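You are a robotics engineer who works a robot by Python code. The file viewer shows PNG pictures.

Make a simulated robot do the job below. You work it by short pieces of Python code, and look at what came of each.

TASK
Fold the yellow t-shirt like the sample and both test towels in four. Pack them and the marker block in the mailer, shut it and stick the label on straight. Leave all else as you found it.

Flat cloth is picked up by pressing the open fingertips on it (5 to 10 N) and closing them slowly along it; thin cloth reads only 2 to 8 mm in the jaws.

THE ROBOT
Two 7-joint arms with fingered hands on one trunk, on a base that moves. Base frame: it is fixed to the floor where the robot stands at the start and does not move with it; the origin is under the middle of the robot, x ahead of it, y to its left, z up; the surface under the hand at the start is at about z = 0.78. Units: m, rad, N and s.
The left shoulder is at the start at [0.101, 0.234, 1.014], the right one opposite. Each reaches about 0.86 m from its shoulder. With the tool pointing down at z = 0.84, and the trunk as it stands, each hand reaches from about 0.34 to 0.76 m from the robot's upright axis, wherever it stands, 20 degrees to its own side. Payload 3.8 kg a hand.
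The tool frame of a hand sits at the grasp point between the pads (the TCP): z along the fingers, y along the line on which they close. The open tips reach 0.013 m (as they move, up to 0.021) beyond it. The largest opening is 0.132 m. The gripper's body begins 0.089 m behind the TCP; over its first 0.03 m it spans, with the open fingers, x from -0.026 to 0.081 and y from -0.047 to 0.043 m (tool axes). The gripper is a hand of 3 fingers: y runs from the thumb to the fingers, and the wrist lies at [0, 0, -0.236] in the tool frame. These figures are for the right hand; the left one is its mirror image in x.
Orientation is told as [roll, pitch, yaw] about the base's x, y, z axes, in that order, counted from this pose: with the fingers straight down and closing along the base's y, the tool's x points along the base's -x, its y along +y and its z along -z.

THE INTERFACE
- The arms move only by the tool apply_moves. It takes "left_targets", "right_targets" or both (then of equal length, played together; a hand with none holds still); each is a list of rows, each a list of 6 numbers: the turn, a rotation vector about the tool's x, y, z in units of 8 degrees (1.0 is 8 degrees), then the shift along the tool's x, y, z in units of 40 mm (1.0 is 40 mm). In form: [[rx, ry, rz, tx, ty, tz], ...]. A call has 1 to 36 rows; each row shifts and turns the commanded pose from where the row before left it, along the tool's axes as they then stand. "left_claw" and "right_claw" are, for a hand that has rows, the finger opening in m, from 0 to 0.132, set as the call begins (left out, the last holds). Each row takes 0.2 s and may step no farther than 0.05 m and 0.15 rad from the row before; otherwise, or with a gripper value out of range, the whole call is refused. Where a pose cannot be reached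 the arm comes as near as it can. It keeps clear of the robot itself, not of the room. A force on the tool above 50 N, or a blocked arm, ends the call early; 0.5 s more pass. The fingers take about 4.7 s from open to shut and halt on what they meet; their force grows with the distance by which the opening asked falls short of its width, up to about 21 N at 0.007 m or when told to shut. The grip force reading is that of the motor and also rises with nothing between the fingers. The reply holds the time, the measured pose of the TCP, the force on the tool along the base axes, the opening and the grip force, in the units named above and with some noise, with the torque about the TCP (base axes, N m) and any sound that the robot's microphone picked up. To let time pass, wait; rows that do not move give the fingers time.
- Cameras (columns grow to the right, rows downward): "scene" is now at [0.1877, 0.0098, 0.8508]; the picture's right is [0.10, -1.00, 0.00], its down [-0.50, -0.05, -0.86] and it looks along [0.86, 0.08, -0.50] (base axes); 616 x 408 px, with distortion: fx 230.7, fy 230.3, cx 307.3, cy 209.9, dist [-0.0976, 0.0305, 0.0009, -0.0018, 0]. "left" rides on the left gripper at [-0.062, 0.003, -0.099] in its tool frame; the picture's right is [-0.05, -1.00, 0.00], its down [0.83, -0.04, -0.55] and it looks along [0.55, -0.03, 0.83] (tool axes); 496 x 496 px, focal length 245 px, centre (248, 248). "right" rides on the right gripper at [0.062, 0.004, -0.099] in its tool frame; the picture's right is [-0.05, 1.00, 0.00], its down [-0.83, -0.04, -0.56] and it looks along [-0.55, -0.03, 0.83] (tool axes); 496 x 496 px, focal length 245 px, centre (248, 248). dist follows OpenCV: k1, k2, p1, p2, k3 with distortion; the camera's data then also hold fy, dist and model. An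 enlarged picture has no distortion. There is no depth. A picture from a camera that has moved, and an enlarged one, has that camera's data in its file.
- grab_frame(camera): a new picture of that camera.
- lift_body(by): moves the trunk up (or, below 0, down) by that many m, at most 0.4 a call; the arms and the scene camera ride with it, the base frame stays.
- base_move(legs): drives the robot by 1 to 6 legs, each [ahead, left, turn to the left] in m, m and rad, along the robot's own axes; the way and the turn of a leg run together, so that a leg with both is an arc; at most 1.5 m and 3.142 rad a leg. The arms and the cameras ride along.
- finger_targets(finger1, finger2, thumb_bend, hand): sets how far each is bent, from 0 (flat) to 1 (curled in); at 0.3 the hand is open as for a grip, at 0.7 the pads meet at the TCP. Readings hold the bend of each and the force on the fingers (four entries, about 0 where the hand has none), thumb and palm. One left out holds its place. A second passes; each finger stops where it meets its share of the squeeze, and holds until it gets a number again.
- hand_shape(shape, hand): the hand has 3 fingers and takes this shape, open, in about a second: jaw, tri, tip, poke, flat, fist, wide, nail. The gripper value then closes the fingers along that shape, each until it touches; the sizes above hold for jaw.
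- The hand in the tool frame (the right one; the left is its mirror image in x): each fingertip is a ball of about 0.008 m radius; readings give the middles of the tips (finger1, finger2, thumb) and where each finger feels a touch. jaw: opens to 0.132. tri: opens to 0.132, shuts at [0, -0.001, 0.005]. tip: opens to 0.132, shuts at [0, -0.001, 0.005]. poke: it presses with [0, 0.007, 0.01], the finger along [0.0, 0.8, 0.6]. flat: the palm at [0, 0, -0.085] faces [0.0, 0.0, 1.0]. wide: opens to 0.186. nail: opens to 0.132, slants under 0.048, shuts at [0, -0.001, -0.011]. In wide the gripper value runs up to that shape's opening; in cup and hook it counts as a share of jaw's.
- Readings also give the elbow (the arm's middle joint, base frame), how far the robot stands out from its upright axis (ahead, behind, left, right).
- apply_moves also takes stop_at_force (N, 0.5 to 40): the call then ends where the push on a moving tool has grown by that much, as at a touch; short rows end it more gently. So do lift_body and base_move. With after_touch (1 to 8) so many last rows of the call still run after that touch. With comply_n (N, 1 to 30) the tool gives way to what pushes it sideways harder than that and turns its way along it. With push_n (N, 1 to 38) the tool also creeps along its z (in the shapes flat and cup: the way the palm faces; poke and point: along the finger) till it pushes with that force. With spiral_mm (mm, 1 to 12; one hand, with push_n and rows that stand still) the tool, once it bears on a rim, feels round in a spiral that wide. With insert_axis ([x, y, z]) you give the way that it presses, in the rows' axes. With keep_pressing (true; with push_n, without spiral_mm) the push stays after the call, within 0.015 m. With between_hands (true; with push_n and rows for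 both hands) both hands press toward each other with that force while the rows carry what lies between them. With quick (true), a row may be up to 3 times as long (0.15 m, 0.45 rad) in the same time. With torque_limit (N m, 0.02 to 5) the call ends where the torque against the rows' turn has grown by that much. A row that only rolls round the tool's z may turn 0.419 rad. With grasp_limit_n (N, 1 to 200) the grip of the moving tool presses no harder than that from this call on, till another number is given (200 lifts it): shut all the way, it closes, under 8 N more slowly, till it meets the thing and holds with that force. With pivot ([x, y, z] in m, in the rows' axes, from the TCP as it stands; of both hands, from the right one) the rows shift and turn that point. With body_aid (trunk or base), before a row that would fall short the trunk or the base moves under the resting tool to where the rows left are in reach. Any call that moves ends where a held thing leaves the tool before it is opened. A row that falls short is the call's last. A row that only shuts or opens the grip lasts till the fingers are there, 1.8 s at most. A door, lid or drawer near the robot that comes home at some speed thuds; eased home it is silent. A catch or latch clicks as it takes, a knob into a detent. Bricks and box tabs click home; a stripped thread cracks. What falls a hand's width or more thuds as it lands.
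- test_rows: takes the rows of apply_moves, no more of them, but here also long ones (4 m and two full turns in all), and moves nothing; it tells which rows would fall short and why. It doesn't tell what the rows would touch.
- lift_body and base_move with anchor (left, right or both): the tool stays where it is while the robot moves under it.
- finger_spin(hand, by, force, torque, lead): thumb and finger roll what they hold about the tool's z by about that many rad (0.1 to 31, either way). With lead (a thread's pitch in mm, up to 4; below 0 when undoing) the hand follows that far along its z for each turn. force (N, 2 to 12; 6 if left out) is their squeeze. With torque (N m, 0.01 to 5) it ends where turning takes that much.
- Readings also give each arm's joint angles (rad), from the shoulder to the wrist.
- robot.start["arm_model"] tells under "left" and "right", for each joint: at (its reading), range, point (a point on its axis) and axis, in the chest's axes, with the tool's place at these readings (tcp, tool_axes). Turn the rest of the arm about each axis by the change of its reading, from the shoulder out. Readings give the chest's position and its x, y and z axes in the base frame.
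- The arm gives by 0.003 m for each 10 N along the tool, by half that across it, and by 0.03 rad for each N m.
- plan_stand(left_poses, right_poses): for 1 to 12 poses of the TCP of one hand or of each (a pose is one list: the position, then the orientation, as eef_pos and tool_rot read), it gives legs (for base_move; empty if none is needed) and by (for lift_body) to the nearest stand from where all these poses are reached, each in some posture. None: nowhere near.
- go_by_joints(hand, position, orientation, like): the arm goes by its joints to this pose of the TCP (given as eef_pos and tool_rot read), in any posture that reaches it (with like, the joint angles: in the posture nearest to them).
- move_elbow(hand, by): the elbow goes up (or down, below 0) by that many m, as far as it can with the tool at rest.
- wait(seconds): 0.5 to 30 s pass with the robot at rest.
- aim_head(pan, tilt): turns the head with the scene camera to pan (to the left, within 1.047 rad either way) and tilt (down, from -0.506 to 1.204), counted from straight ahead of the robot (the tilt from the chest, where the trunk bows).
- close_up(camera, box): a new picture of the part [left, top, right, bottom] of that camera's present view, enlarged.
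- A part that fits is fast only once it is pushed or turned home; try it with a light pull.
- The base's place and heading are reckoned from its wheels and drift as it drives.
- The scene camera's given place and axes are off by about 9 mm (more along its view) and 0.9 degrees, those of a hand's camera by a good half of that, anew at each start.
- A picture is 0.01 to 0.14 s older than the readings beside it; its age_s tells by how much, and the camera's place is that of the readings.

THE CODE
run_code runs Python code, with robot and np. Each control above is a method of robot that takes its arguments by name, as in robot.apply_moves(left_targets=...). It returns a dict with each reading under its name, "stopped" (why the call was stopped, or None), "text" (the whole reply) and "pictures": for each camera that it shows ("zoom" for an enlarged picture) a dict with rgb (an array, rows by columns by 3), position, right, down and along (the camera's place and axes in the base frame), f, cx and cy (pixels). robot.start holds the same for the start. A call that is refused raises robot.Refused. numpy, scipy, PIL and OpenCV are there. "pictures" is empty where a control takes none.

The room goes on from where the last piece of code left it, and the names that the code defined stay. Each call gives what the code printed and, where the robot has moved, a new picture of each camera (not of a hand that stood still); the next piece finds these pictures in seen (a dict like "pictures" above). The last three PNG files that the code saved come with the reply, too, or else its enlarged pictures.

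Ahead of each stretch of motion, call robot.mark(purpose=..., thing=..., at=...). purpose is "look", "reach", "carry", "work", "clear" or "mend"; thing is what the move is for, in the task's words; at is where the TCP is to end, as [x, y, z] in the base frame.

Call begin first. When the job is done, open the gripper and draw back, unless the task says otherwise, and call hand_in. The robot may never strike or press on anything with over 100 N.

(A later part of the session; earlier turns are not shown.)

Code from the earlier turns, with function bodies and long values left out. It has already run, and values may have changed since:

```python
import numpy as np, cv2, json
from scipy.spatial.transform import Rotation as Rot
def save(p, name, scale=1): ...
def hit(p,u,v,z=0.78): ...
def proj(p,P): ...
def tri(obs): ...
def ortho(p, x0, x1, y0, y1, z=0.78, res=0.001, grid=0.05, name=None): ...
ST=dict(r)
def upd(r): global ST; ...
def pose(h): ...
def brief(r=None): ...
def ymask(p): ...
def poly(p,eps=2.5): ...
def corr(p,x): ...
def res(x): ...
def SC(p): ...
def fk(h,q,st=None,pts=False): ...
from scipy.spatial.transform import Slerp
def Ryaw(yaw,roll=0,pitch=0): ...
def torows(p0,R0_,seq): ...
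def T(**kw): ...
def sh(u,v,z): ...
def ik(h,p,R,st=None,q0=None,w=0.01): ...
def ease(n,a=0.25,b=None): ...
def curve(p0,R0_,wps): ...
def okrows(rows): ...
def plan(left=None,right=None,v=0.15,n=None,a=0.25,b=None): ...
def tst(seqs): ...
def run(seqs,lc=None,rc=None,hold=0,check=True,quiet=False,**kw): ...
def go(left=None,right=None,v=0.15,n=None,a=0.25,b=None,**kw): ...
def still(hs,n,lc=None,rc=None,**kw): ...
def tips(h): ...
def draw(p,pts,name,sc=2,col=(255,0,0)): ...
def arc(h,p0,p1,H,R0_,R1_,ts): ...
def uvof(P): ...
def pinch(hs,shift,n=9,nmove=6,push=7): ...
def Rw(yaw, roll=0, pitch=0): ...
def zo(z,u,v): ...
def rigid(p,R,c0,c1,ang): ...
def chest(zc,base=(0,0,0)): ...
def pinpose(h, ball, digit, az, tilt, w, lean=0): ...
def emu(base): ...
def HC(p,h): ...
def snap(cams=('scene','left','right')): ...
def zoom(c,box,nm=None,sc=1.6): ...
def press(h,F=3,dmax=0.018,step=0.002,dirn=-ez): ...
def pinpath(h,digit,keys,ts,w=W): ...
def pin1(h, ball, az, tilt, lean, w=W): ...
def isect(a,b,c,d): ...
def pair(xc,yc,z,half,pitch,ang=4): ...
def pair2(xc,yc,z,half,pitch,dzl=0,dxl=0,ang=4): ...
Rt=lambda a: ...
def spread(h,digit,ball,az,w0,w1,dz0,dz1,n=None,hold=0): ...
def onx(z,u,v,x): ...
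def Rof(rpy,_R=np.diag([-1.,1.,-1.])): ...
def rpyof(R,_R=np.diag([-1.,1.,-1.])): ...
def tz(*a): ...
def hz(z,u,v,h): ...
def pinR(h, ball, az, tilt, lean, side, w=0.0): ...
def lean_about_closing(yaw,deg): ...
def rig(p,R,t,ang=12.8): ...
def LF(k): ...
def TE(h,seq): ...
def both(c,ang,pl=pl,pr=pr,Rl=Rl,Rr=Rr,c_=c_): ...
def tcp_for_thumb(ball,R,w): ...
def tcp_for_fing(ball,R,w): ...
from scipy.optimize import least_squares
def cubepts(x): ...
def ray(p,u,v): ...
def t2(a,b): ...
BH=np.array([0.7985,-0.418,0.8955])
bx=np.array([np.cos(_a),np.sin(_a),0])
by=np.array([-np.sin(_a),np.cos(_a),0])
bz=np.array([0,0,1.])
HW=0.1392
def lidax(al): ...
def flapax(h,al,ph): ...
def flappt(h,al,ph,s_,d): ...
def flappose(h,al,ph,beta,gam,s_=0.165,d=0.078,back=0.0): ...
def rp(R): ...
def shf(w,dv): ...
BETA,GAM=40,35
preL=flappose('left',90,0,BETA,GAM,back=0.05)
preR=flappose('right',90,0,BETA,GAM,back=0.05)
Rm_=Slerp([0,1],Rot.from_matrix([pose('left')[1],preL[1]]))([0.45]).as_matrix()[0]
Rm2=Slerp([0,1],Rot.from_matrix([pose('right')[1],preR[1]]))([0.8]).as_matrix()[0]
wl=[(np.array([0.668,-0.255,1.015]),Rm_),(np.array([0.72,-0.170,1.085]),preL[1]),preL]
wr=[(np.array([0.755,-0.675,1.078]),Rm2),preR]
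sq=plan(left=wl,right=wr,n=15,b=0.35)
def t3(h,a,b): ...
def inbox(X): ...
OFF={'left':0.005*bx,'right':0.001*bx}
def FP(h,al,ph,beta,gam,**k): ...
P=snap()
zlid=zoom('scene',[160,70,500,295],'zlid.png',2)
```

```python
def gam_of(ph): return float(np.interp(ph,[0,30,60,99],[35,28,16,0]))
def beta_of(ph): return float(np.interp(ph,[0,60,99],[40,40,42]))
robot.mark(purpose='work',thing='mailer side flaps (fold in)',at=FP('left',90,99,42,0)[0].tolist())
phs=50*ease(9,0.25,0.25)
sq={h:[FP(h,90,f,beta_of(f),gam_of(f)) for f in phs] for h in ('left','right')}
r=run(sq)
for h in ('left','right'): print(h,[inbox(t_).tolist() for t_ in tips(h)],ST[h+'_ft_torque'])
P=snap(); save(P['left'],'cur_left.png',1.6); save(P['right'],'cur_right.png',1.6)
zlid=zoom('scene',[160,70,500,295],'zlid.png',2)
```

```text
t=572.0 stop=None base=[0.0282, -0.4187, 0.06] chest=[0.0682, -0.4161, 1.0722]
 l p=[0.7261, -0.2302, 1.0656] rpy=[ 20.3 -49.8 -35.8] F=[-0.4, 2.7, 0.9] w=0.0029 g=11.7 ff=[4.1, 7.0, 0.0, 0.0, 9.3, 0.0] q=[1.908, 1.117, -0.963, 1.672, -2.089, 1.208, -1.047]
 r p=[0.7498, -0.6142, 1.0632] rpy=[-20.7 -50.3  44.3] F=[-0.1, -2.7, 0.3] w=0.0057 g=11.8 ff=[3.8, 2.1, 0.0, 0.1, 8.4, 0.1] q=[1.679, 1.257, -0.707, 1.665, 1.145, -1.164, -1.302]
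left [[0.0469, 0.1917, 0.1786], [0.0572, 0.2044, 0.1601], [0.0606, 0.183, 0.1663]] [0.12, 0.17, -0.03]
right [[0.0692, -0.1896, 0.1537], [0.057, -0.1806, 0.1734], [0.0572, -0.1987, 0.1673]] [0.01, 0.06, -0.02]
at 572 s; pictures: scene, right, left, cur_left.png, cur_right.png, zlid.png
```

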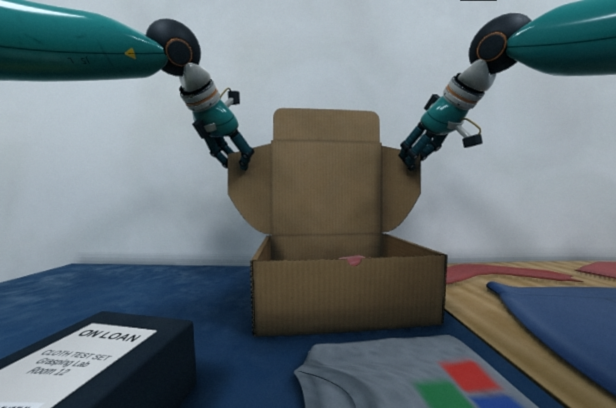

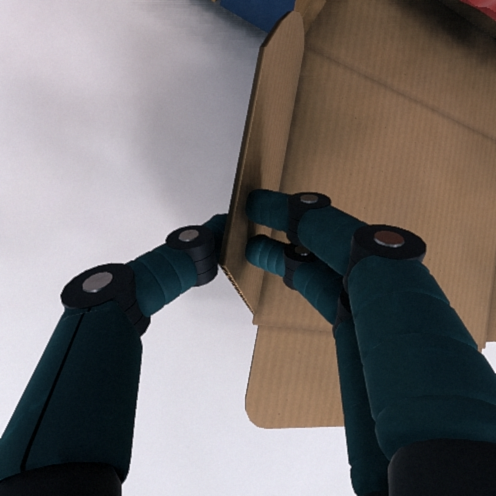

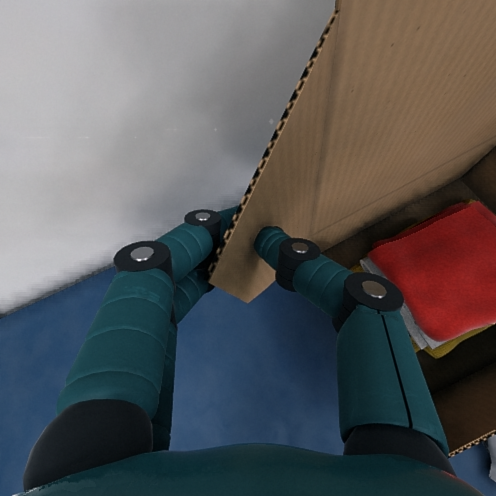

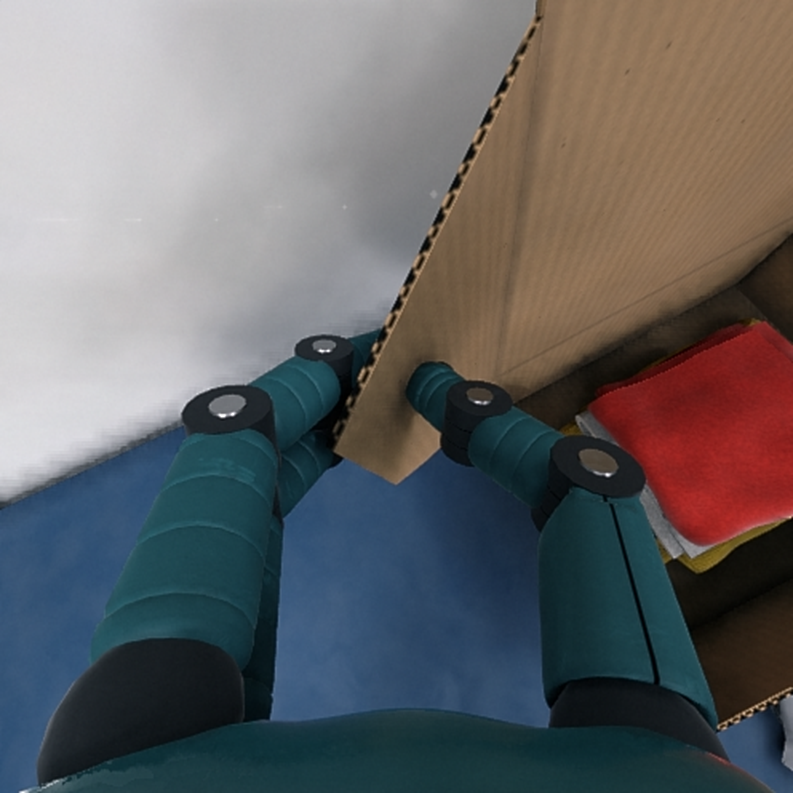

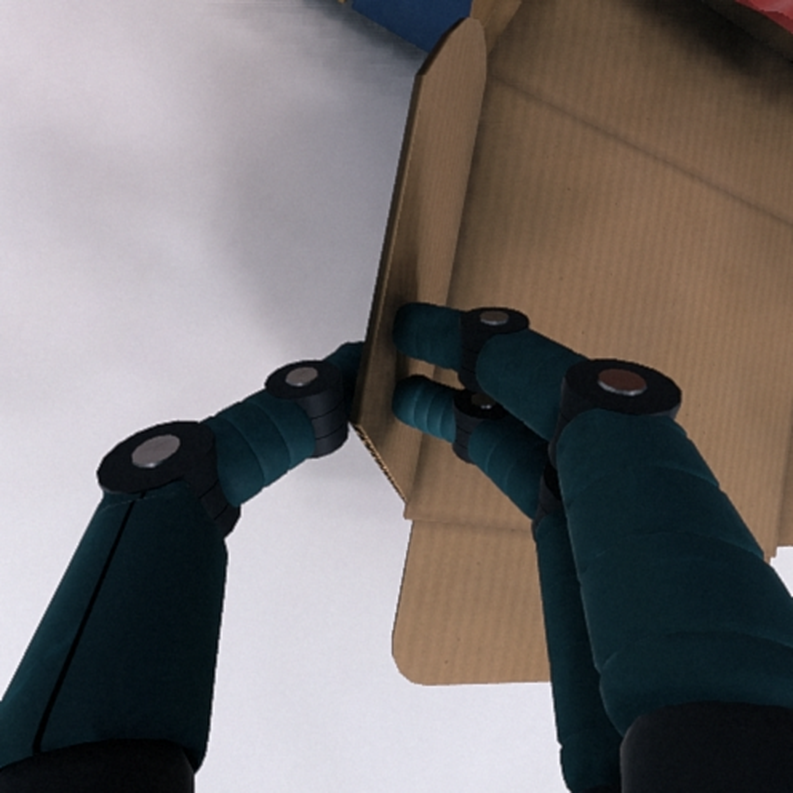

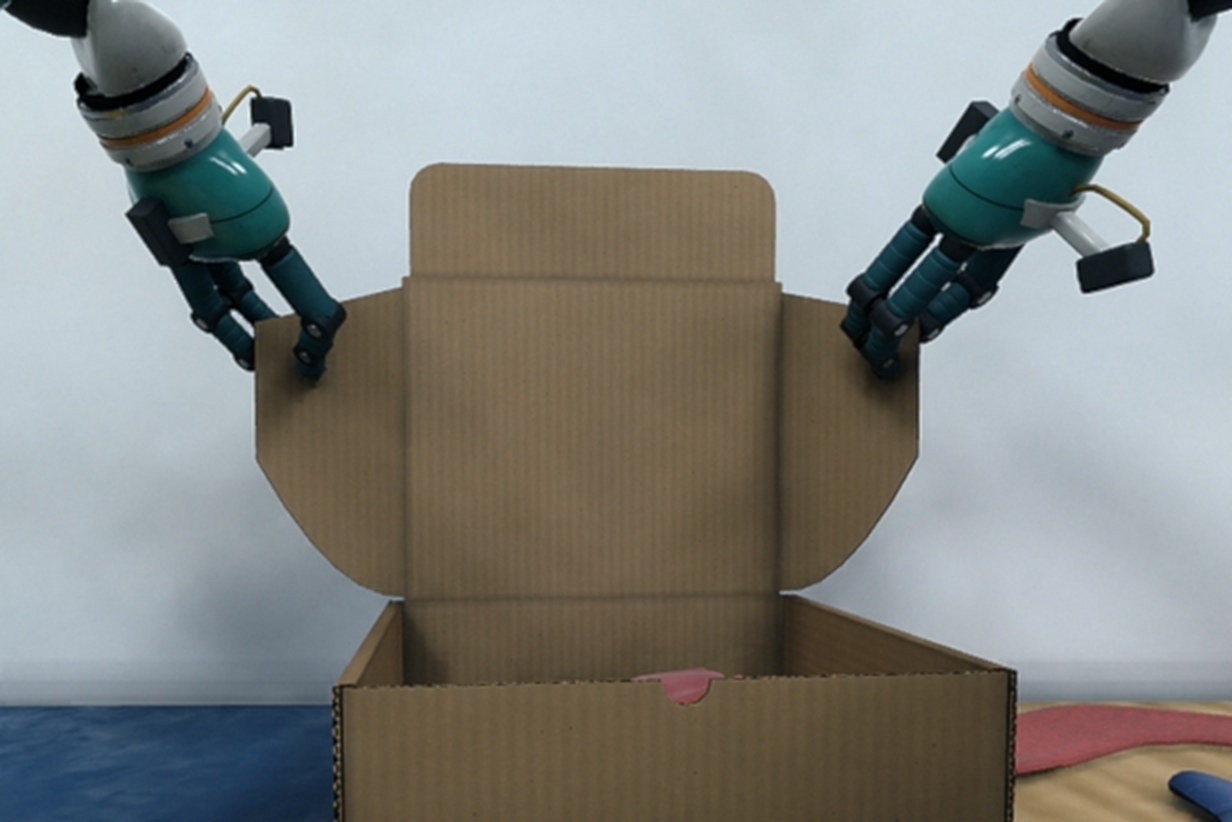

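```python
def boxpts(x):
    # x: dx,dy,dyaw(deg),alpha,phiL,phiR,psi
    a=np.radians(4.2+x[2]); ex=np.array([np.cos(a),np.sin(a),0]); ey=np.array([-np.sin(a),np.cos(a),0])
    H=BH+np.array([x[0],x[1],0])+0.002*ex; al=np.radians(x[3])
    l_=-ex*np.cos(al)+bz*np.sin(al); n_=-ex*np.sin(al)-bz*np.cos(al)
    o={'H':H}
    for nm,sd,ph in (('L',1,x[4]),('R',-1,x[5])):
        f=np.radians(ph); d_=sd*ey*np.cos(f)+n_*np.sin(f)
        o['F'+nm]=H-0.2385*ex+sd*0.1492*ey-0.0018*bz
        o['Fb'+nm]=o['F'+nm].copy(); o['Fb'+nm][2]=0.781
        o['hinge'+nm]=H+sd*0.139*ey
        o['ctop'+nm]=H+sd*0.139*ey+0.2275*l_
        o['top'+nm]=H+sd*0.139*ey+0.1838*l_+0.1035*d_
        o['low'+nm]=H+sd*0.139*ey+0.098*l_+0.1035*d_
        ps=np.radians(x[6]); t_=l_*np.cos(ps)+n_*np.sin(ps)
        o['tuck'+nm]=H+sd*0.135*ey+0.2275*l_+0.064*t_
    return o
def fitbox(ob,x0,free=(0,1,2,3,4,5)):
    x0=np.array(x0,float); free=list(free)
    def f(z):
        x=x0.copy(); x[free]=z; o=boxpts(x)
        return np.concatenate([(proj(p,o[k])[0]-np.array([u,v])/sc)/p['f']*1000*np.linalg.norm(o[k]-np.array(p['position'])) for p,sc,k,u,v in ob])
    so=least_squares(f,x0[free],loss='soft_l1',f_scale=2,x_scale=np.array([.01,.01,2,2,2,2,2])[free])
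    x=x0.copy(); x[free]=so.x
    print('fit',x.round(4)); print({k:tuple(np.round(e_,1).tolist()) for (p,sc,k,u,v),e_ in zip([(a,b,c+('' if a is zlid else '*'),d,e) for a,b,c,d,e in ob],f(so.x).reshape(-1,2))})
    return x
ob=[(zlid,2,'FL',333,686),(zlid,2,'FR',1017,671),(zlid,2,'hingeL',403,601),(zlid,2,'hingeR',781,595),(zlid,2,'ctopL',402,277),(zlid,2,'ctopR',781,283),(zlid,2,'topL',254,322),(zlid,2,'lowL',256,458),(zlid,2,'lowR',918,455),
    (P['right'],1.6,'topR',353,423),(P['right'],1.6,'lowR',417,75),(P['right'],1.6,'ctopR',405,517),(P['right'],1.6,'ctopL',776,556),(P['left'],1.6,'topL',335,451),(P['left'],1.6,'lowL',397,485)]
XB=fitbox(ob,[0,0,3,90,45,55,0])
for h in ('left','right'):
    t_=tips(h); print(h,(0.5*(t_[0]+t_[1])+t_[2])/2)
```

```text
fit [-0.0049 -0.0106  3.8913 89.5288 29.6973 60.1185  0.    ]
{'FL': (-1.0, 1.5), 'FR': (1.4, 0.7), 'hingeL': (1.1, -1.7), 'hingeR': (-0.2, -2.1), 'ctopL': (-1.3, 0.9), 'ctopR': (2.3, 0.0), 'topL': (-2.2, 2.6), 'lowL': (-1.5, 2.3), 'lowR': (0.8, 1.6), 'topR*': (0.3, -1.5), 'lowR*': (0.4, 2.6), 'ctopR*': (-1.6, 0.5), 'ctopL*': (-4.2, 2.4), 'topL*': (0.3, 1.6), 'lowL*': (-0.1, 0.5)}
left [ 0.7284 -0.2321  1.0633]
right [ 0.7526 -0.6138  1.0609]
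at 572 s; pictures: none, as the robot has not moved
```

```python
BH0=BH.copy()
def setbox(x):
    global BHc,bx,by
    a=np.radians(4.2+x[2]); bx=np.array([np.cos(a),np.sin(a),0]); by=np.array([-np.sin(a),np.cos(a),0])
    BHc=BH0+np.array([x[0],x[1],0])+0.002*bx
def flappt(h,al,ph,s_,d):
    sd=1 if h=='left' else -1; l_,d_,no=flapax(h,al,ph)
    return BHc+sd*HW*by+s_*l_+d*d_
def inbox(X):
    q=np.array(X)-BHc; return np.array([-q@bx,q@by,q[2]]).round(4)
setbox(XB)
def pinchpt(h):
    t_=tips(h); return (0.5*(t_[0]+t_[1])+t_[2])/2-(np.array([0,0,0.003]) if h=='left' else 0)
for h,ph in (('left',XB[4]),('right',XB[5])):
    l_,d_,no=flapax(h,XB[3],ph); q=pinchpt(h)-flappt(h,XB[3],ph,0,0); R=pose(h)[1]
    print(h,'s,d,n',q@l_,q@d_,q@no,'gam',np.degrees(np.arcsin(R[:,2]@no)),'beta',np.degrees(np.arctan2(-R[:,2]@l_,-R[:,2]@d_)),'twist',np.degrees(np.arcsin(R[:,0]@no)))
    print(pose(h)[0]-flappose(h,XB[3],ph,40,np.degrees(np.arcsin(R[:,2]@no)))[0])
```

```text
left s,d,n 0.16514363268538007 0.07464097975425876 -0.0006239759899534101 gam 32.03697469951937 beta 46.19219056455423 twist -10.82064402068272
[ 0.003 -0.002  0.   ]
right s,d,n 0.16599732880804208 0.07748185060722486 -0.00026158739027660024 gam 15.628499580029377 beta 38.84266745491552 twist 3.849158406724234
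[0.0009 0.0012 0.0005]
at 572 s; pictures: none, as the robot has not moved
```

```python
def blend(h,seq,k=4):
    # fade the present pose error (against seq0) out over the first k rows
    p0,R0b=pose(h); q0,Q0=seq[0]; dp=p0-q0; dr=Rot.from_matrix(R0b@Q0.T).as_rotvec(); out=[]
    for i,(q,Q) in enumerate(seq[1:]):
        w=max(0,1-(i+1)/k); out.append((q+dp*w,Rot.from_rotvec(dr*w).as_matrix()@Q))
    return out
tau=np.r_[0,ease(14,0.15,0.3)]
phL=29.7+69.3*tau; phR=60.1+38.9*tau**1.7
gL=np.interp(phL,[30,50,75,99],[32,24,-2,-28]); gR=np.interp(tau,[0,0.4,1],[15.6,-30,-28])
sq={'left':blend('left',[flappose('left',89.5,f,np.interp(t_,[0,1],[44,42]),g,d=0.0755) for f,g,t_ in zip(phL,gL,tau)],6),
    'right':blend('right',[flappose('right',89.5,f,np.interp(t_,[0,1],[39,42]),g,s_=0.166,d=0.0775) for f,g,t_ in zip(phR,gR,tau)],4)}
for h in sq: print(h,okrows(torows(*pose(h),sq[h])))
print(tst(sq))
for a,b in zip(sq['left'],sq['right']): print(a[0].round(3),rp(a[1]),b[0].round(3),rp(b[1]))
```

```text
left True
right False
['every row is in reach']
[ 0.724 -0.232  1.066] [22.0, -49.0, -37.0] [ 0.75  -0.615  1.063] [-16.0, -51.0, 43.0]
[ 0.718 -0.237  1.066] [21.0, -48.0, -34.0] [ 0.749 -0.615  1.064] [-6.0, -51.0, 40.0]
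[ 0.713 -0.243  1.066] [21.0, -48.0, -31.0] [ 0.748 -0.614  1.064] [5.0, -51.0, 37.0]
[ 0.708 -0.249  1.066] [21.0, -47.0, -28.0] [ 0.747 -0.612  1.064] [16.0, -51.0, 34.0]
[ 0.704 -0.256  1.066] [17.0, -47.0, -25.0] [ 0.746 -0.61   1.063] [25.0, -50.0, 31.0]
[ 0.701 -0.263  1.066] [13.0, -47.0, -21.0] [ 0.744 -0.606  1.063] [30.0, -50.0, 28.0]
[ 0.698 -0.27   1.066] [7.0, -48.0, -16.0] [ 0.741 -0.602  1.063] [29.0, -50.0, 25.0]
[ 0.697 -0.278  1.066] [1.0, -48.0, -10.0] [ 0.739 -0.597  1.063] [29.0, -50.0, 21.0]
[ 0.696 -0.285  1.066] [-6.0, -48.0, -4.0] [ 0.737 -0.591  1.063] [29.0, -49.0, 17.0]
[ 0.696 -0.293  1.066] [-12.0, -48.0, 2.0] [ 0.735 -0.585  1.063] [29.0, -49.0, 12.0]
[ 0.696 -0.3    1.066] [-18.0, -48.0, 8.0] [ 0.734 -0.579  1.063] [28.0, -49.0, 7.0]
[ 0.698 -0.306  1.066] [-23.0, -48.0, 13.0] [ 0.733 -0.573  1.063] [28.0, -49.0, 3.0]
[ 0.699 -0.31   1.066] [-27.0, -48.0, 16.0] [ 0.733 -0.569  1.063] [28.0, -49.0, 0.0]
[ 0.699 -0.312  1.065] [-28.0, -48.0, 17.0] [ 0.733 -0.567  1.063] [28.0, -48.0, -1.0]
at 572 s; pictures: scene
```

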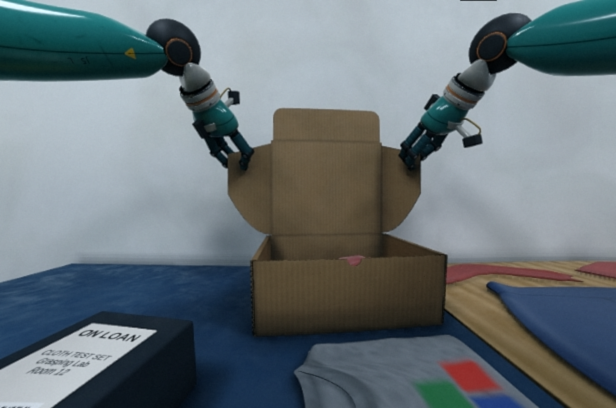

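```python
tau=np.r_[0,ease(18,0.12,0.3)]
phL=29.7+69.3*tau; phR=60.1+38.9*tau**1.8
gL=np.interp(phL,[30,50,75,99],[32,26,0,-28]); gR=np.interp(tau,[0,0.42,1],[15.6,-30,-28])
sq={'left':blend('left',[flappose('left',89.5,f,np.interp(t_,[0,1],[44,42]),g,d=0.0755) for f,g,t_ in zip(phL,gL,tau)],7),
    'right':blend('right',[flappose('right',89.5,f,np.interp(t_,[0,1],[39,42]),g,s_=0.166,d=0.0775) for f,g,t_ in zip(phR,gR,tau)],5)}
ok=[okrows(torows(*pose(h),sq[h])) for h in sq]; print(ok)
assert all(ok)
r=run(sq,grasp_limit_n=15)
for h in ('left','right'): print(h,[inbox(t_).tolist() for t_ in tips(h)],ST[h+'_ft_torque'])
P=snap(); save(P['left'],'cur_left.png',1.6); save(P['right'],'cur_right.png',1.6)
zlid=zoom('scene',[160,70,500,295],'zlid.png',2)
```

```text
[np.True_, np.True_]
t=576.1 stop=None base=[0.0282, -0.4187, 0.06] chest=[0.0689, -0.4159, 1.0694]
 l p=[0.6991, -0.3115, 1.0652] rpy=[-27.  -48.5  16.6] F=[-0.1, 3.8, -0.1] w=0.0025 g=14.9 ff=[7.4, 12.4, 0.1, 0.0, 15.9, 0.0] q=[1.862, 0.972, -0.838, 1.752, -2.162, 1.299, -0.386]
 r p=[0.7331, -0.5659, 1.0635] rpy=[ 28.1 -48.2  -1.2] F=[0.0, -2.8, 1.6] w=0.0027 g=15.1 ff=[8.1, 6.7, 0.0, 0.1, 17.4, 0.1] q=[1.674, 1.237, -0.681, 1.641, 1.363, -1.077, -0.909]
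left [[0.067, 0.1337, 0.1749], [0.0834, 0.1322, 0.1576], [0.0787, 0.1175, 0.1704]] [0.28, 0.19, 0.14]
right [[0.0882, -0.1158, 0.1586], [0.0713, -0.1195, 0.1765], [0.0781, -0.1333, 0.165]] [-0.07, -0.04, -0.11]
at 576 s; pictures: scene, right, left, cur_left.png, cur_right.png, zlid.png
```

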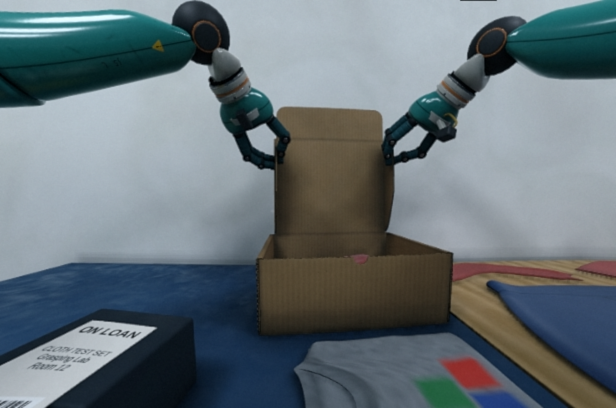

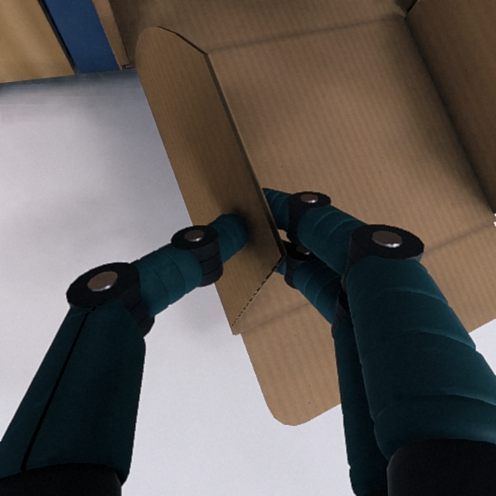

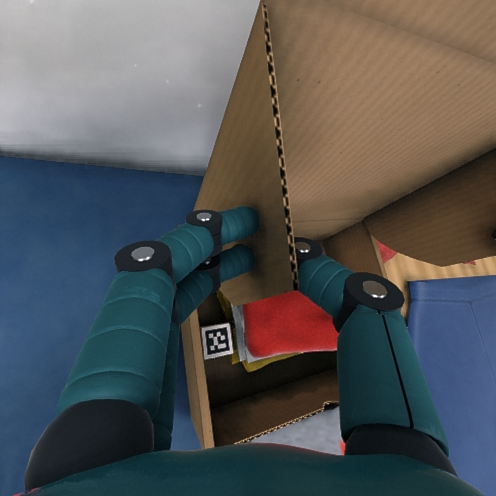

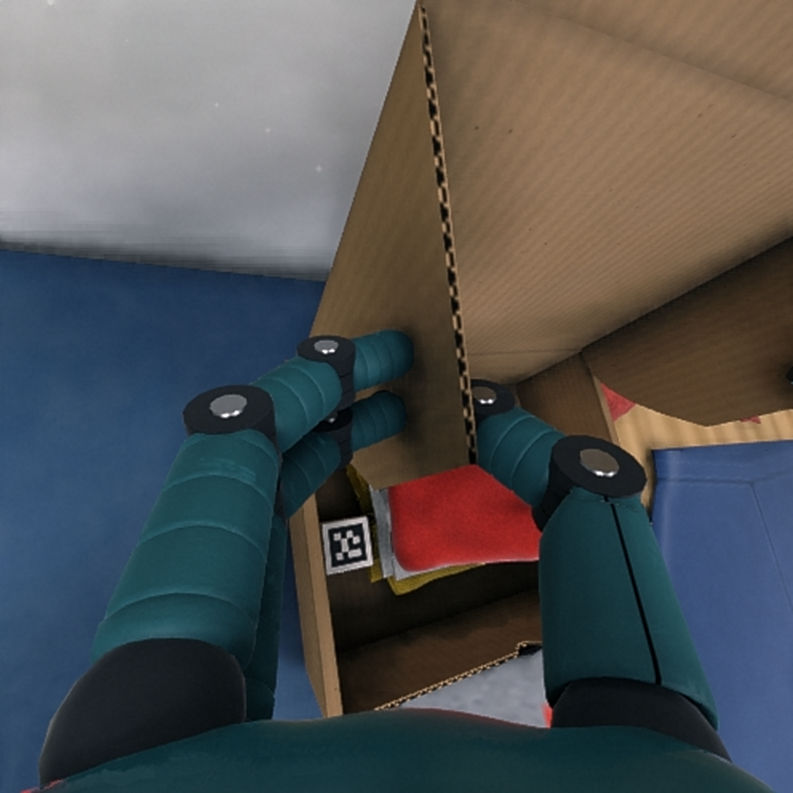

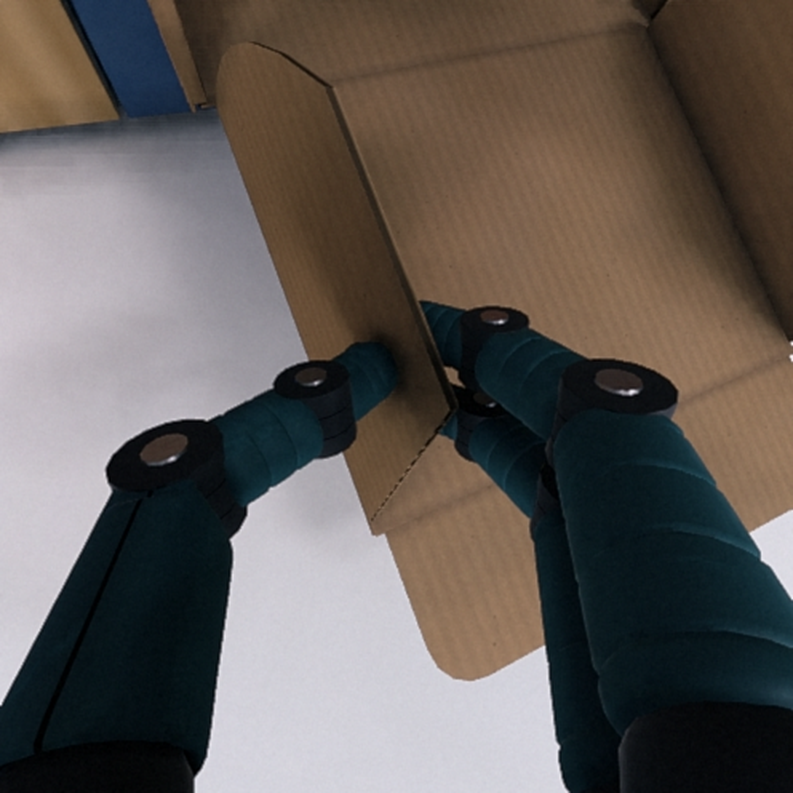

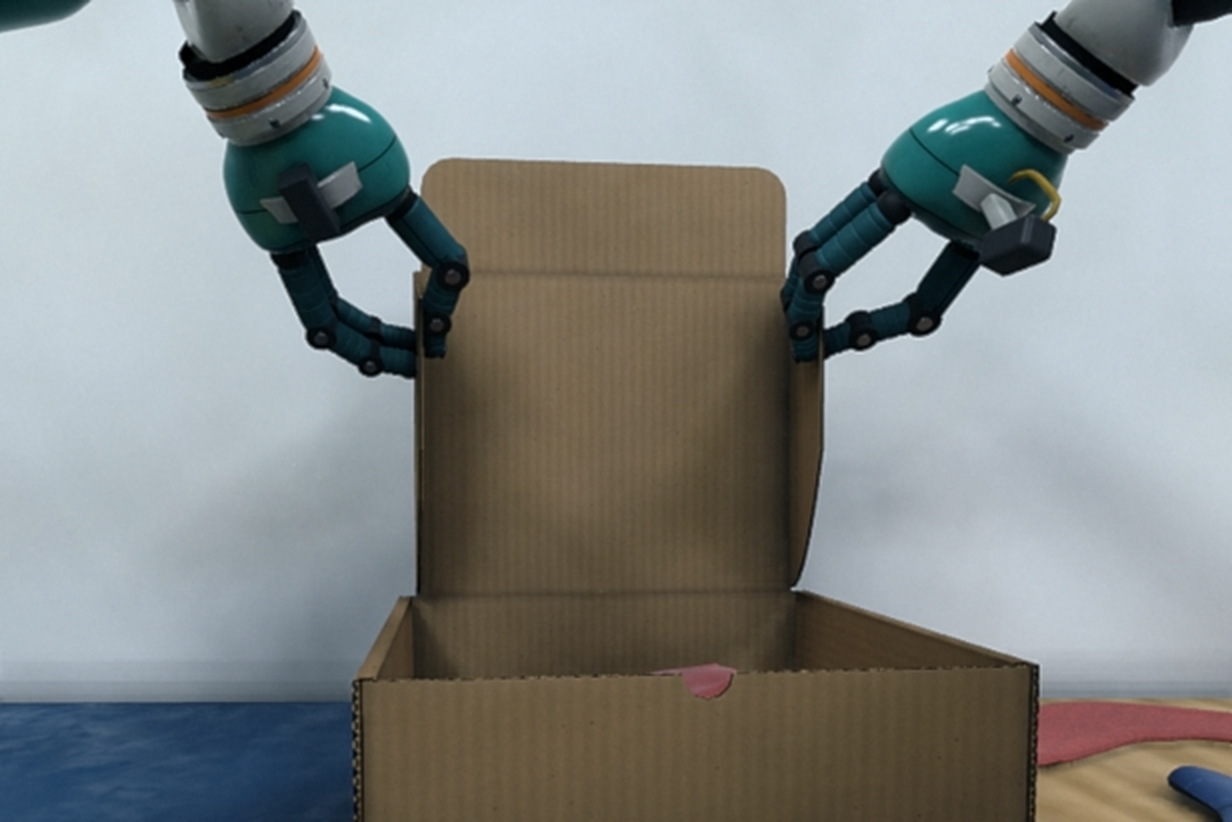

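```python
zbox=zoom('scene',[235,220,475,379],'zbox.png',2)
ob=[(zlid,2,'FL',353,682),(zlid,2,'FR',1040,664),(zlid,2,'hingeL',415,596),(zlid,2,'hingeR',792,590),(zlid,2,'ctopL',415,272),(zlid,2,'lowL',422,456),(zlid,2,'lowR',823,450),
    (P['right'],1.6,'topR',454,407),(P['right'],1.6,'lowR',331,88),(P['right'],1.6,'ctopR',373,534),(P['right'],1.6,'ctopL',790,360),(P['right'],1.6,'hingeL',649,24),(P['left'],1.6,'topL',474,463),(P['left'],1.6,'lowL',386,489),(P['left'],1.6,'hingeR',583,348),(P['left'],1.6,'lowR',705,424)]
XB=fitbox(ob,[-0.005,-0.02,5,90,95,99,0])
o=boxpts(XB); print(proj(zbox,[o['FbL'],o['FbR'],o['FL'],o['FR']])*2)
```

```text
fit [ -0.0066  -0.0178   4.6488  90.5103  97.2682 104.4561   0.    ]
{'FL': (0.4, 1.0), 'FR': (1.0, 0.6), 'hingeL': (-0.9, -0.6), 'hingeR': (-1.6, -1.4), 'ctopL': (-3.7, 1.5), 'lowL': (1.2, -3.3), 'lowR': (-2.5, -0.2), 'topR*': (-1.3, 0.6), 'lowR*': (2.4, 3.8), 'ctopR*': (-0.1, 0.7), 'ctopL*': (0.3, -3.8), 'hingeL*': (-4.7, 15.5), 'topL*': (1.9, 2.1), 'lowL*': (-2.1, 2.2), 'hingeR*': (0.3, 1.2)}
[[ 126.1687  574.3086]
 [1084.9778  519.7594]
 [ 120.3838  192.9604]
 [1092.2054  165.9456]]
at 576 s; pictures: zbox.png
```

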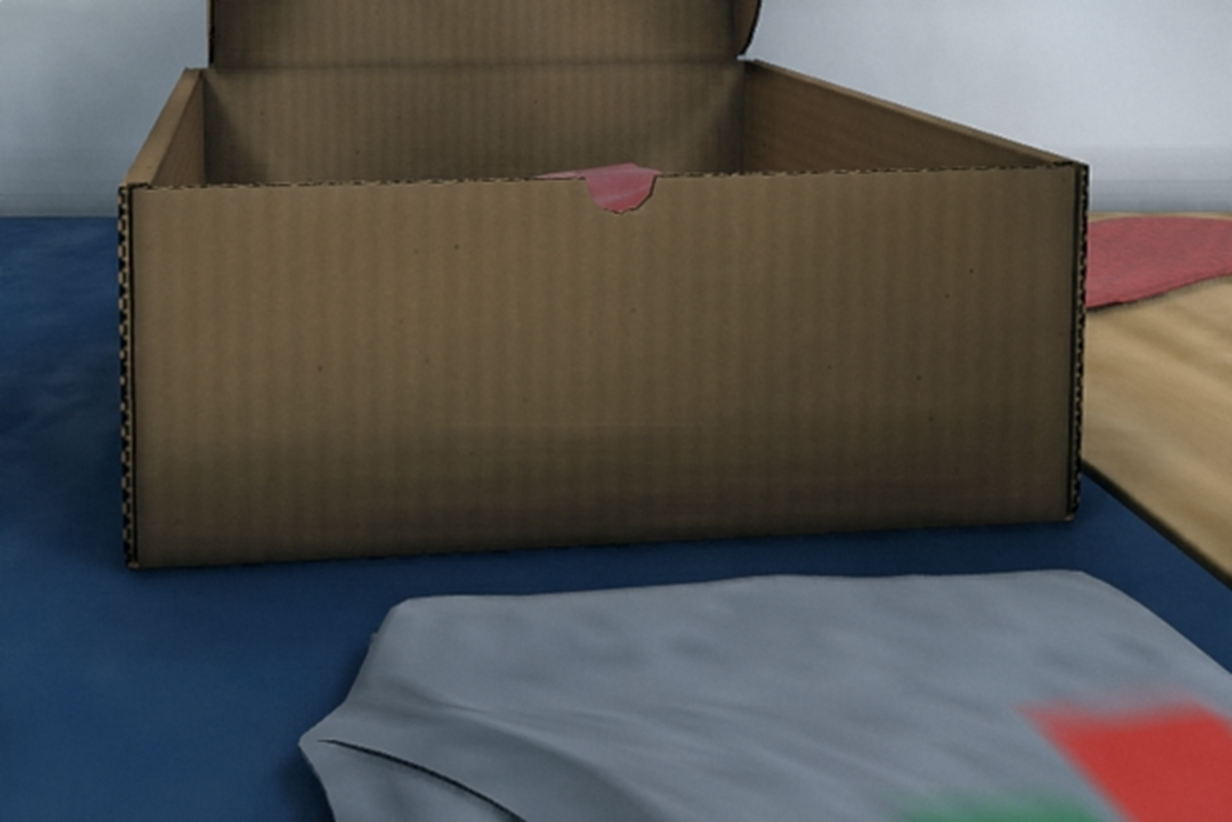

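```python
setbox(XB)
ST0={}
for h in ('left','right'):
    sd=1 if h=='left' else -1; l_,n_=lidax(XB[3]); q=pinchpt(h)-(BHc+sd*HW*by)
    ST0[h]=(np.degrees(np.arctan2(q@n_,sd*(q@by))),q@l_,np.hypot(q@n_,q@by))
    print(h,np.round(ST0[h],4))
XB1=XB.copy(); XT=np.array([-0.003,-0.006,1.8,40,100,100,0])
def lower_seq(taus):
    out={'left':[],'right':[]}
    for t_ in taus:
        al=XB1[3]+(40-XB1[3])*t_; w=np.clip((t_-0.35)/0.65,0,1); w=w*w*(3-2*w)
        setbox(XB1+(XT-XB1)*w)
        for h in out:
            f,s_,d=ST0[h]
            out[h].append(flappose(h,al,f+(98-f)*w,42+20*t_,-28,s_=s_,d=d))
    setbox(XB1); return out
o_=lower_seq(np.r_[0,ease(16,0.2,0.25)])
sq={h:blend(h,o_[h],6) for h in o_}
print([okrows(torows(*pose(h),sq[h])) for h in sq],tst(sq))
for a,b in zip(sq['left'][::3],sq['right'][::3]): print(a[0].round(3),rp(a[1]),(a[0]-0.236*a[1][:,2]).round(3),b[0].round(3),rp(b[1]),(b[0]-0.236*b[1][:,2]).round(3))
print(ST['left_elbow'],ST['right_elbow'])
```

```text
left [94.7661  0.1647  0.0743]
right [105.2187   0.1656   0.0822]
[np.True_, np.True_] ['left hand would fall short: row 12, 13, 14, 15 (row 12: joint 5 at its end (1 is at the shoulder); short by 0.012 m and 0.035 rad; another posture of the arm reaches the last pose; with body_aid the robot looks for a place from which the rows are in reach)']
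[ 0.696 -0.312  1.064] [-27.0, -49.0, 16.0] [ 0.515 -0.253  1.202] [ 0.73  -0.566  1.062] [28.0, -49.0, -2.0] [ 0.57  -0.672  1.2  ]
[ 0.669 -0.318  1.049] [-29.0, -54.0, 16.0] [ 0.477 -0.252  1.17 ] [ 0.703 -0.57   1.046] [33.0, -54.0, -8.0] [ 0.526 -0.674  1.164]
[ 0.642 -0.322  1.026] [-32.0, -61.0, 17.0] [ 0.439 -0.253  1.125] [ 0.675 -0.574  1.022] [39.0, -60.0, -14.0] [ 0.484 -0.677  1.115]
[ 0.624 -0.319  0.998] [-37.0, -67.0, 21.0] [ 0.411 -0.249  1.071] [ 0.652 -0.574  0.992] [44.0, -66.0, -17.0] [ 0.455 -0.685  1.061]
[ 0.612 -0.313  0.966] [-47.0, -73.0, 30.0] [ 0.393 -0.241  1.013] [ 0.635 -0.572  0.959] [49.0, -73.0, -20.0] [ 0.434 -0.688  1.004]
[ 0.607 -0.312  0.949] [-55.0, -76.0, 37.0] [ 0.385 -0.239  0.981] [ 0.629 -0.572  0.94 ] [55.0, -76.0, -25.0] [ 0.427 -0.69   0.972]
[0.3801, -0.014, 1.0891] [0.375, -0.8591, 1.0799]
at 576 s; pictures: scene
```

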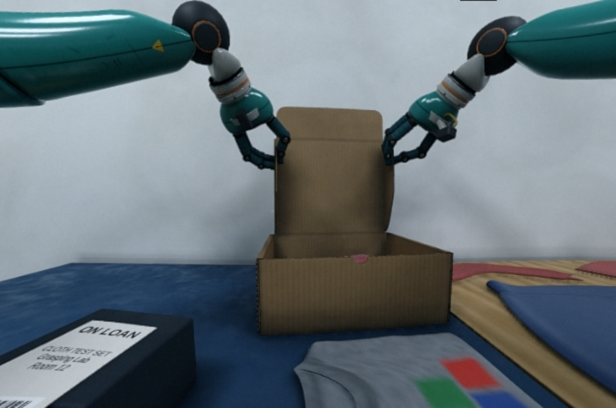

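```python
def lower_seq(taus,bend,gend):
    out={'left':[],'right':[]}
    for t_ in taus:
        al=XB1[3]+(40-XB1[3])*t_; w=np.clip((t_-0.35)/0.65,0,1); w=w*w*(3-2*w)
        setbox(XB1+(XT-XB1)*w)
        for h in out:
            f,s_,d=ST0[h]
            out[h].append(flappose(h,al,f+(98-f)*w,42+(bend-42)*t_,-28+(gend+28)*t_,s_=s_,d=d))
    setbox(XB1); return out
for bend,gend in [(62,-34),(66,-33),(68,-30),(72,-30),(76,-30)]:
    o_=lower_seq(np.r_[0,ease(16,0.2,0.25)],bend,gend)
    sq={h:blend(h,o_[h],6) for h in o_}
    print(bend,gend,tst(sq))
```

```text
62 -34 ['every row is in reach']
66 -33 ['every row is in reach']
68 -30 ['left hand would fall short: row 13, 14, 15 (row 13: joint 5 at its end (1 is at the shoulder); short by 0.006 m and 0.017 rad; another posture of the arm reaches the last pose; with body_aid the robot looks for a place from which the rows are in reach)']
72 -30 ['every row is in reach']
76 -30 ['every row is in reach']
at 576 s; pictures: scene
```

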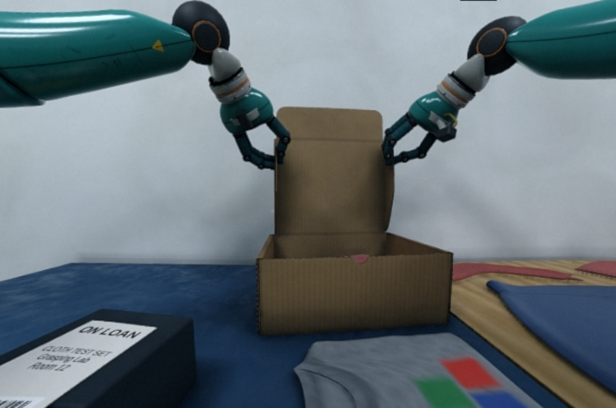

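```python
robot.mark(purpose='work',thing='mailer lid (lower it, side flaps in)',at=[0.607,-0.312,0.949])
o_=lower_seq(np.r_[0,0.6*ease(10,0.25,0.2)],70,-33)
sq={h:blend(h,o_[h],6) for h in o_}
r=run(sq,grasp_limit_n=5)
for h in ('left','right'): print(h,ST[h+'_ft_torque'])
P=snap(); save(P['left'],'cur_left.png',1.6); save(P['right'],'cur_right.png',1.6)
zlid=zoom('scene',[160,70,500,295],'zlid.png',2)
```

```text
t=578.7 stop=None base=[0.0282, -0.4187, 0.06] chest=[0.068, -0.4162, 1.0708]
 l p=[0.6274, -0.3211, 1.0089] rpy=[-38.5 -61.2  19.6] F=[-1.1, 2.3, 1.2] w=0.0034 g=5.0 ff=[5.0, 3.9, 0.0, 0.1, 6.6, 0.0] q=[1.555, 1.105, -0.836, 2.204, -2.574, 1.124, -0.152]
 r p=[0.6571, -0.5748, 1.0028] rpy=[ 43.9 -59.9 -14.2] F=[-0.1, -2.4, 3.9] w=0.0043 g=5.0 ff=[2.9, 2.1, 0.0, 0.0, 7.0, 0.0] q=[1.187, 1.477, -0.557, 2.119, 0.915, -0.627, -0.457]
left [0.17, 0.01, 0.18]
right [-0.04, -0.03, -0.1]
at 579 s; pictures: scene, right, left, cur_left.png, cur_right.png, zlid.png
```

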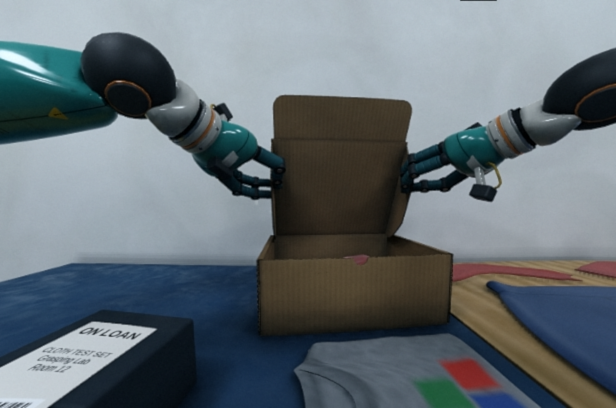

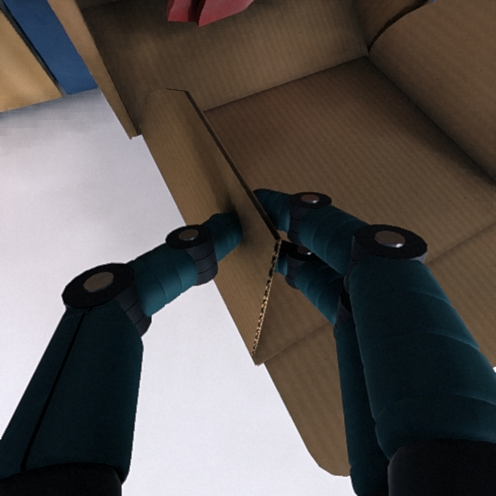

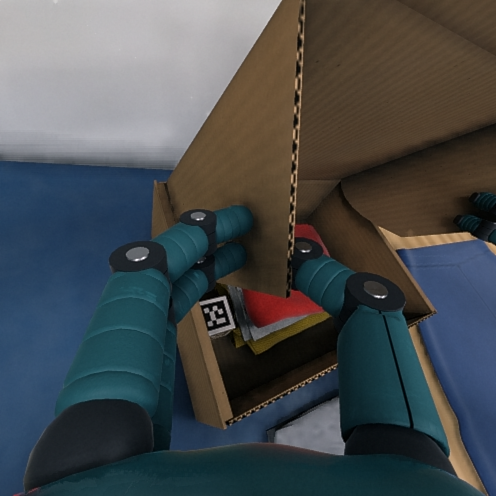

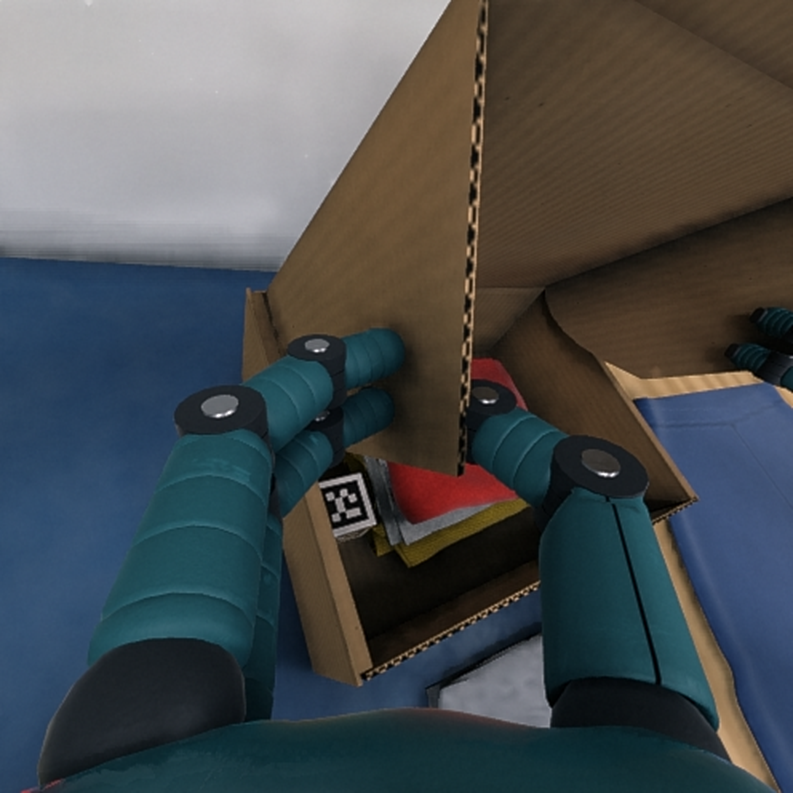

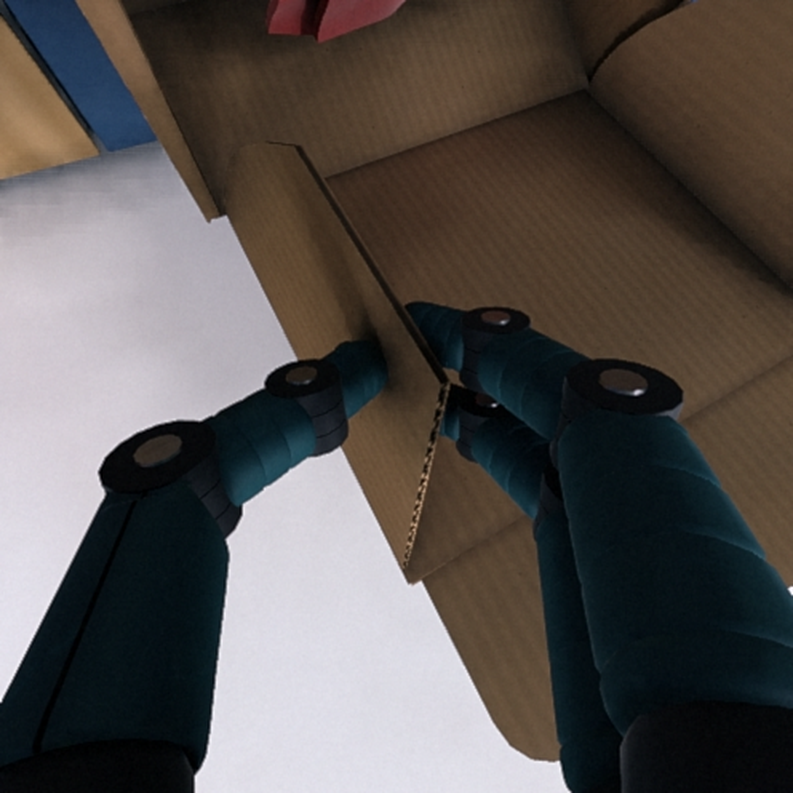

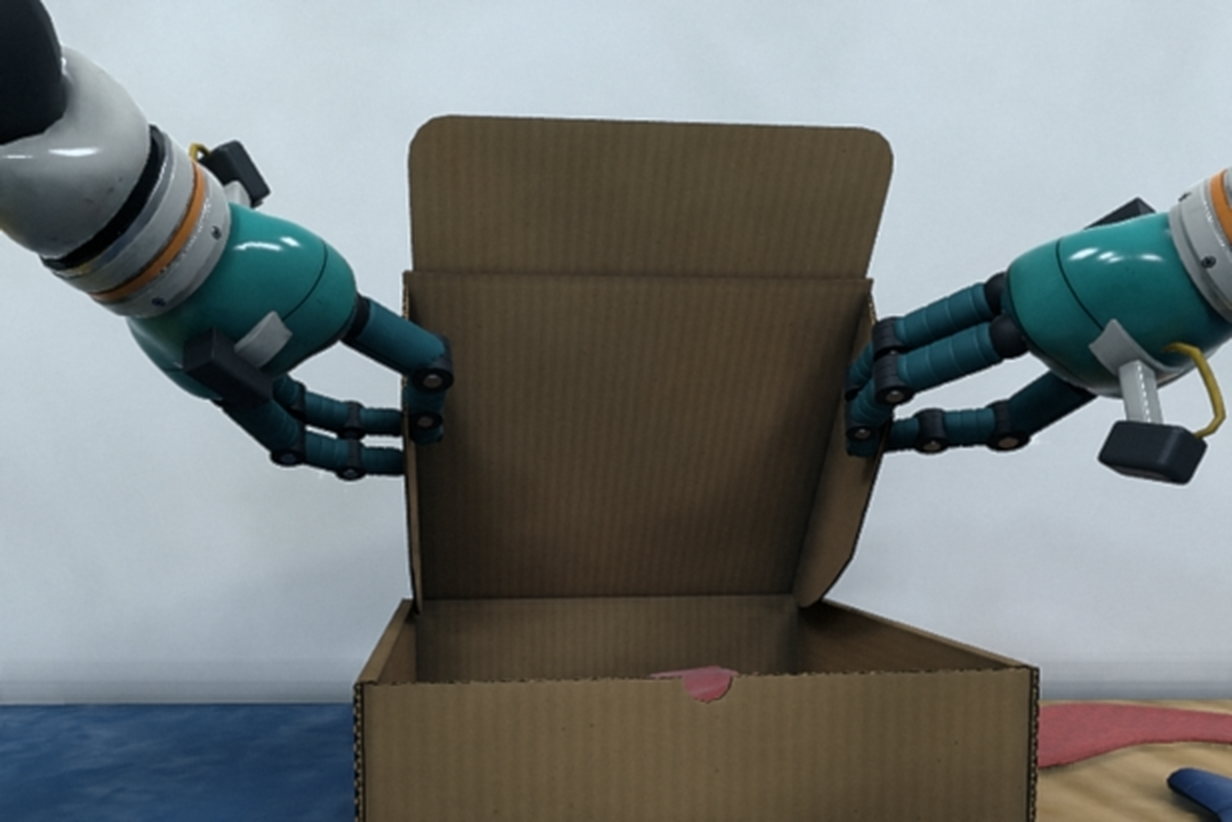

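```python
ob=[(zlid,2,'FL',354,684),(zlid,2,'FR',1038,666),(zlid,2,'hingeL',415,599),(zlid,2,'hingeR',795,594),(zlid,2,'ctopL',403,271),(zlid,2,'ctopR',872,279),(zlid,2,'lowR',853,555),
    (P['right'],1.6,'topR',447,384),(P['right'],1.6,'lowR',299,147),(P['right'],1.6,'ctopR',409,583),(P['right'],1.6,'hingeL',588,89),(P['left'],1.6,'topL',461,474),(P['left'],1.6,'hingeR',546,288),(P['left'],1.6,'FL',359,685),(P['left'],1.6,'FR',697,500)]
XB=fitbox(ob,[-0.005,-0.018,4.6,60,92,104,0])
setbox(XB)
for h in ('left','right'):
    sd=1 if h=='left' else -1; l_,n_=lidax(XB[3]); q=pinchpt(h)-(BHc+sd*HW*by)
    print(h,np.round((np.degrees(np.arctan2(q@n_,sd*(q@by))),q@l_,np.hypot(q@n_,q@by)),4))
```

```text
fit [ -0.0055  -0.0188   4.0044  61.294   95.1341 103.9704   0.    ]
{'FL': (-1.2, 0.9), 'FR': (0.8, 1.5), 'hingeL': (0.4, -1.6), 'hingeR': (-2.6, -2.8), 'ctopL': (-2.8, 2.6), 'ctopR': (-1.1, 1.7), 'lowR': (-2.9, 1.7), 'topR*': (-3.7, 0.9), 'lowR*': (0.1, 7.9), 'ctopR*': (-2.0, -0.3), 'hingeL*': (-6.0, 17.2), 'topL*': (0.6, 1.8), 'hingeR*': (-0.0, -1.4), 'FL*': (0.2, 14.3), 'FR*': (8.9, 12.7)}
left [93.0784  0.1657  0.0762]
right [105.2027   0.1661   0.0864]
at 579 s; pictures: none, as the robot has not moved
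```

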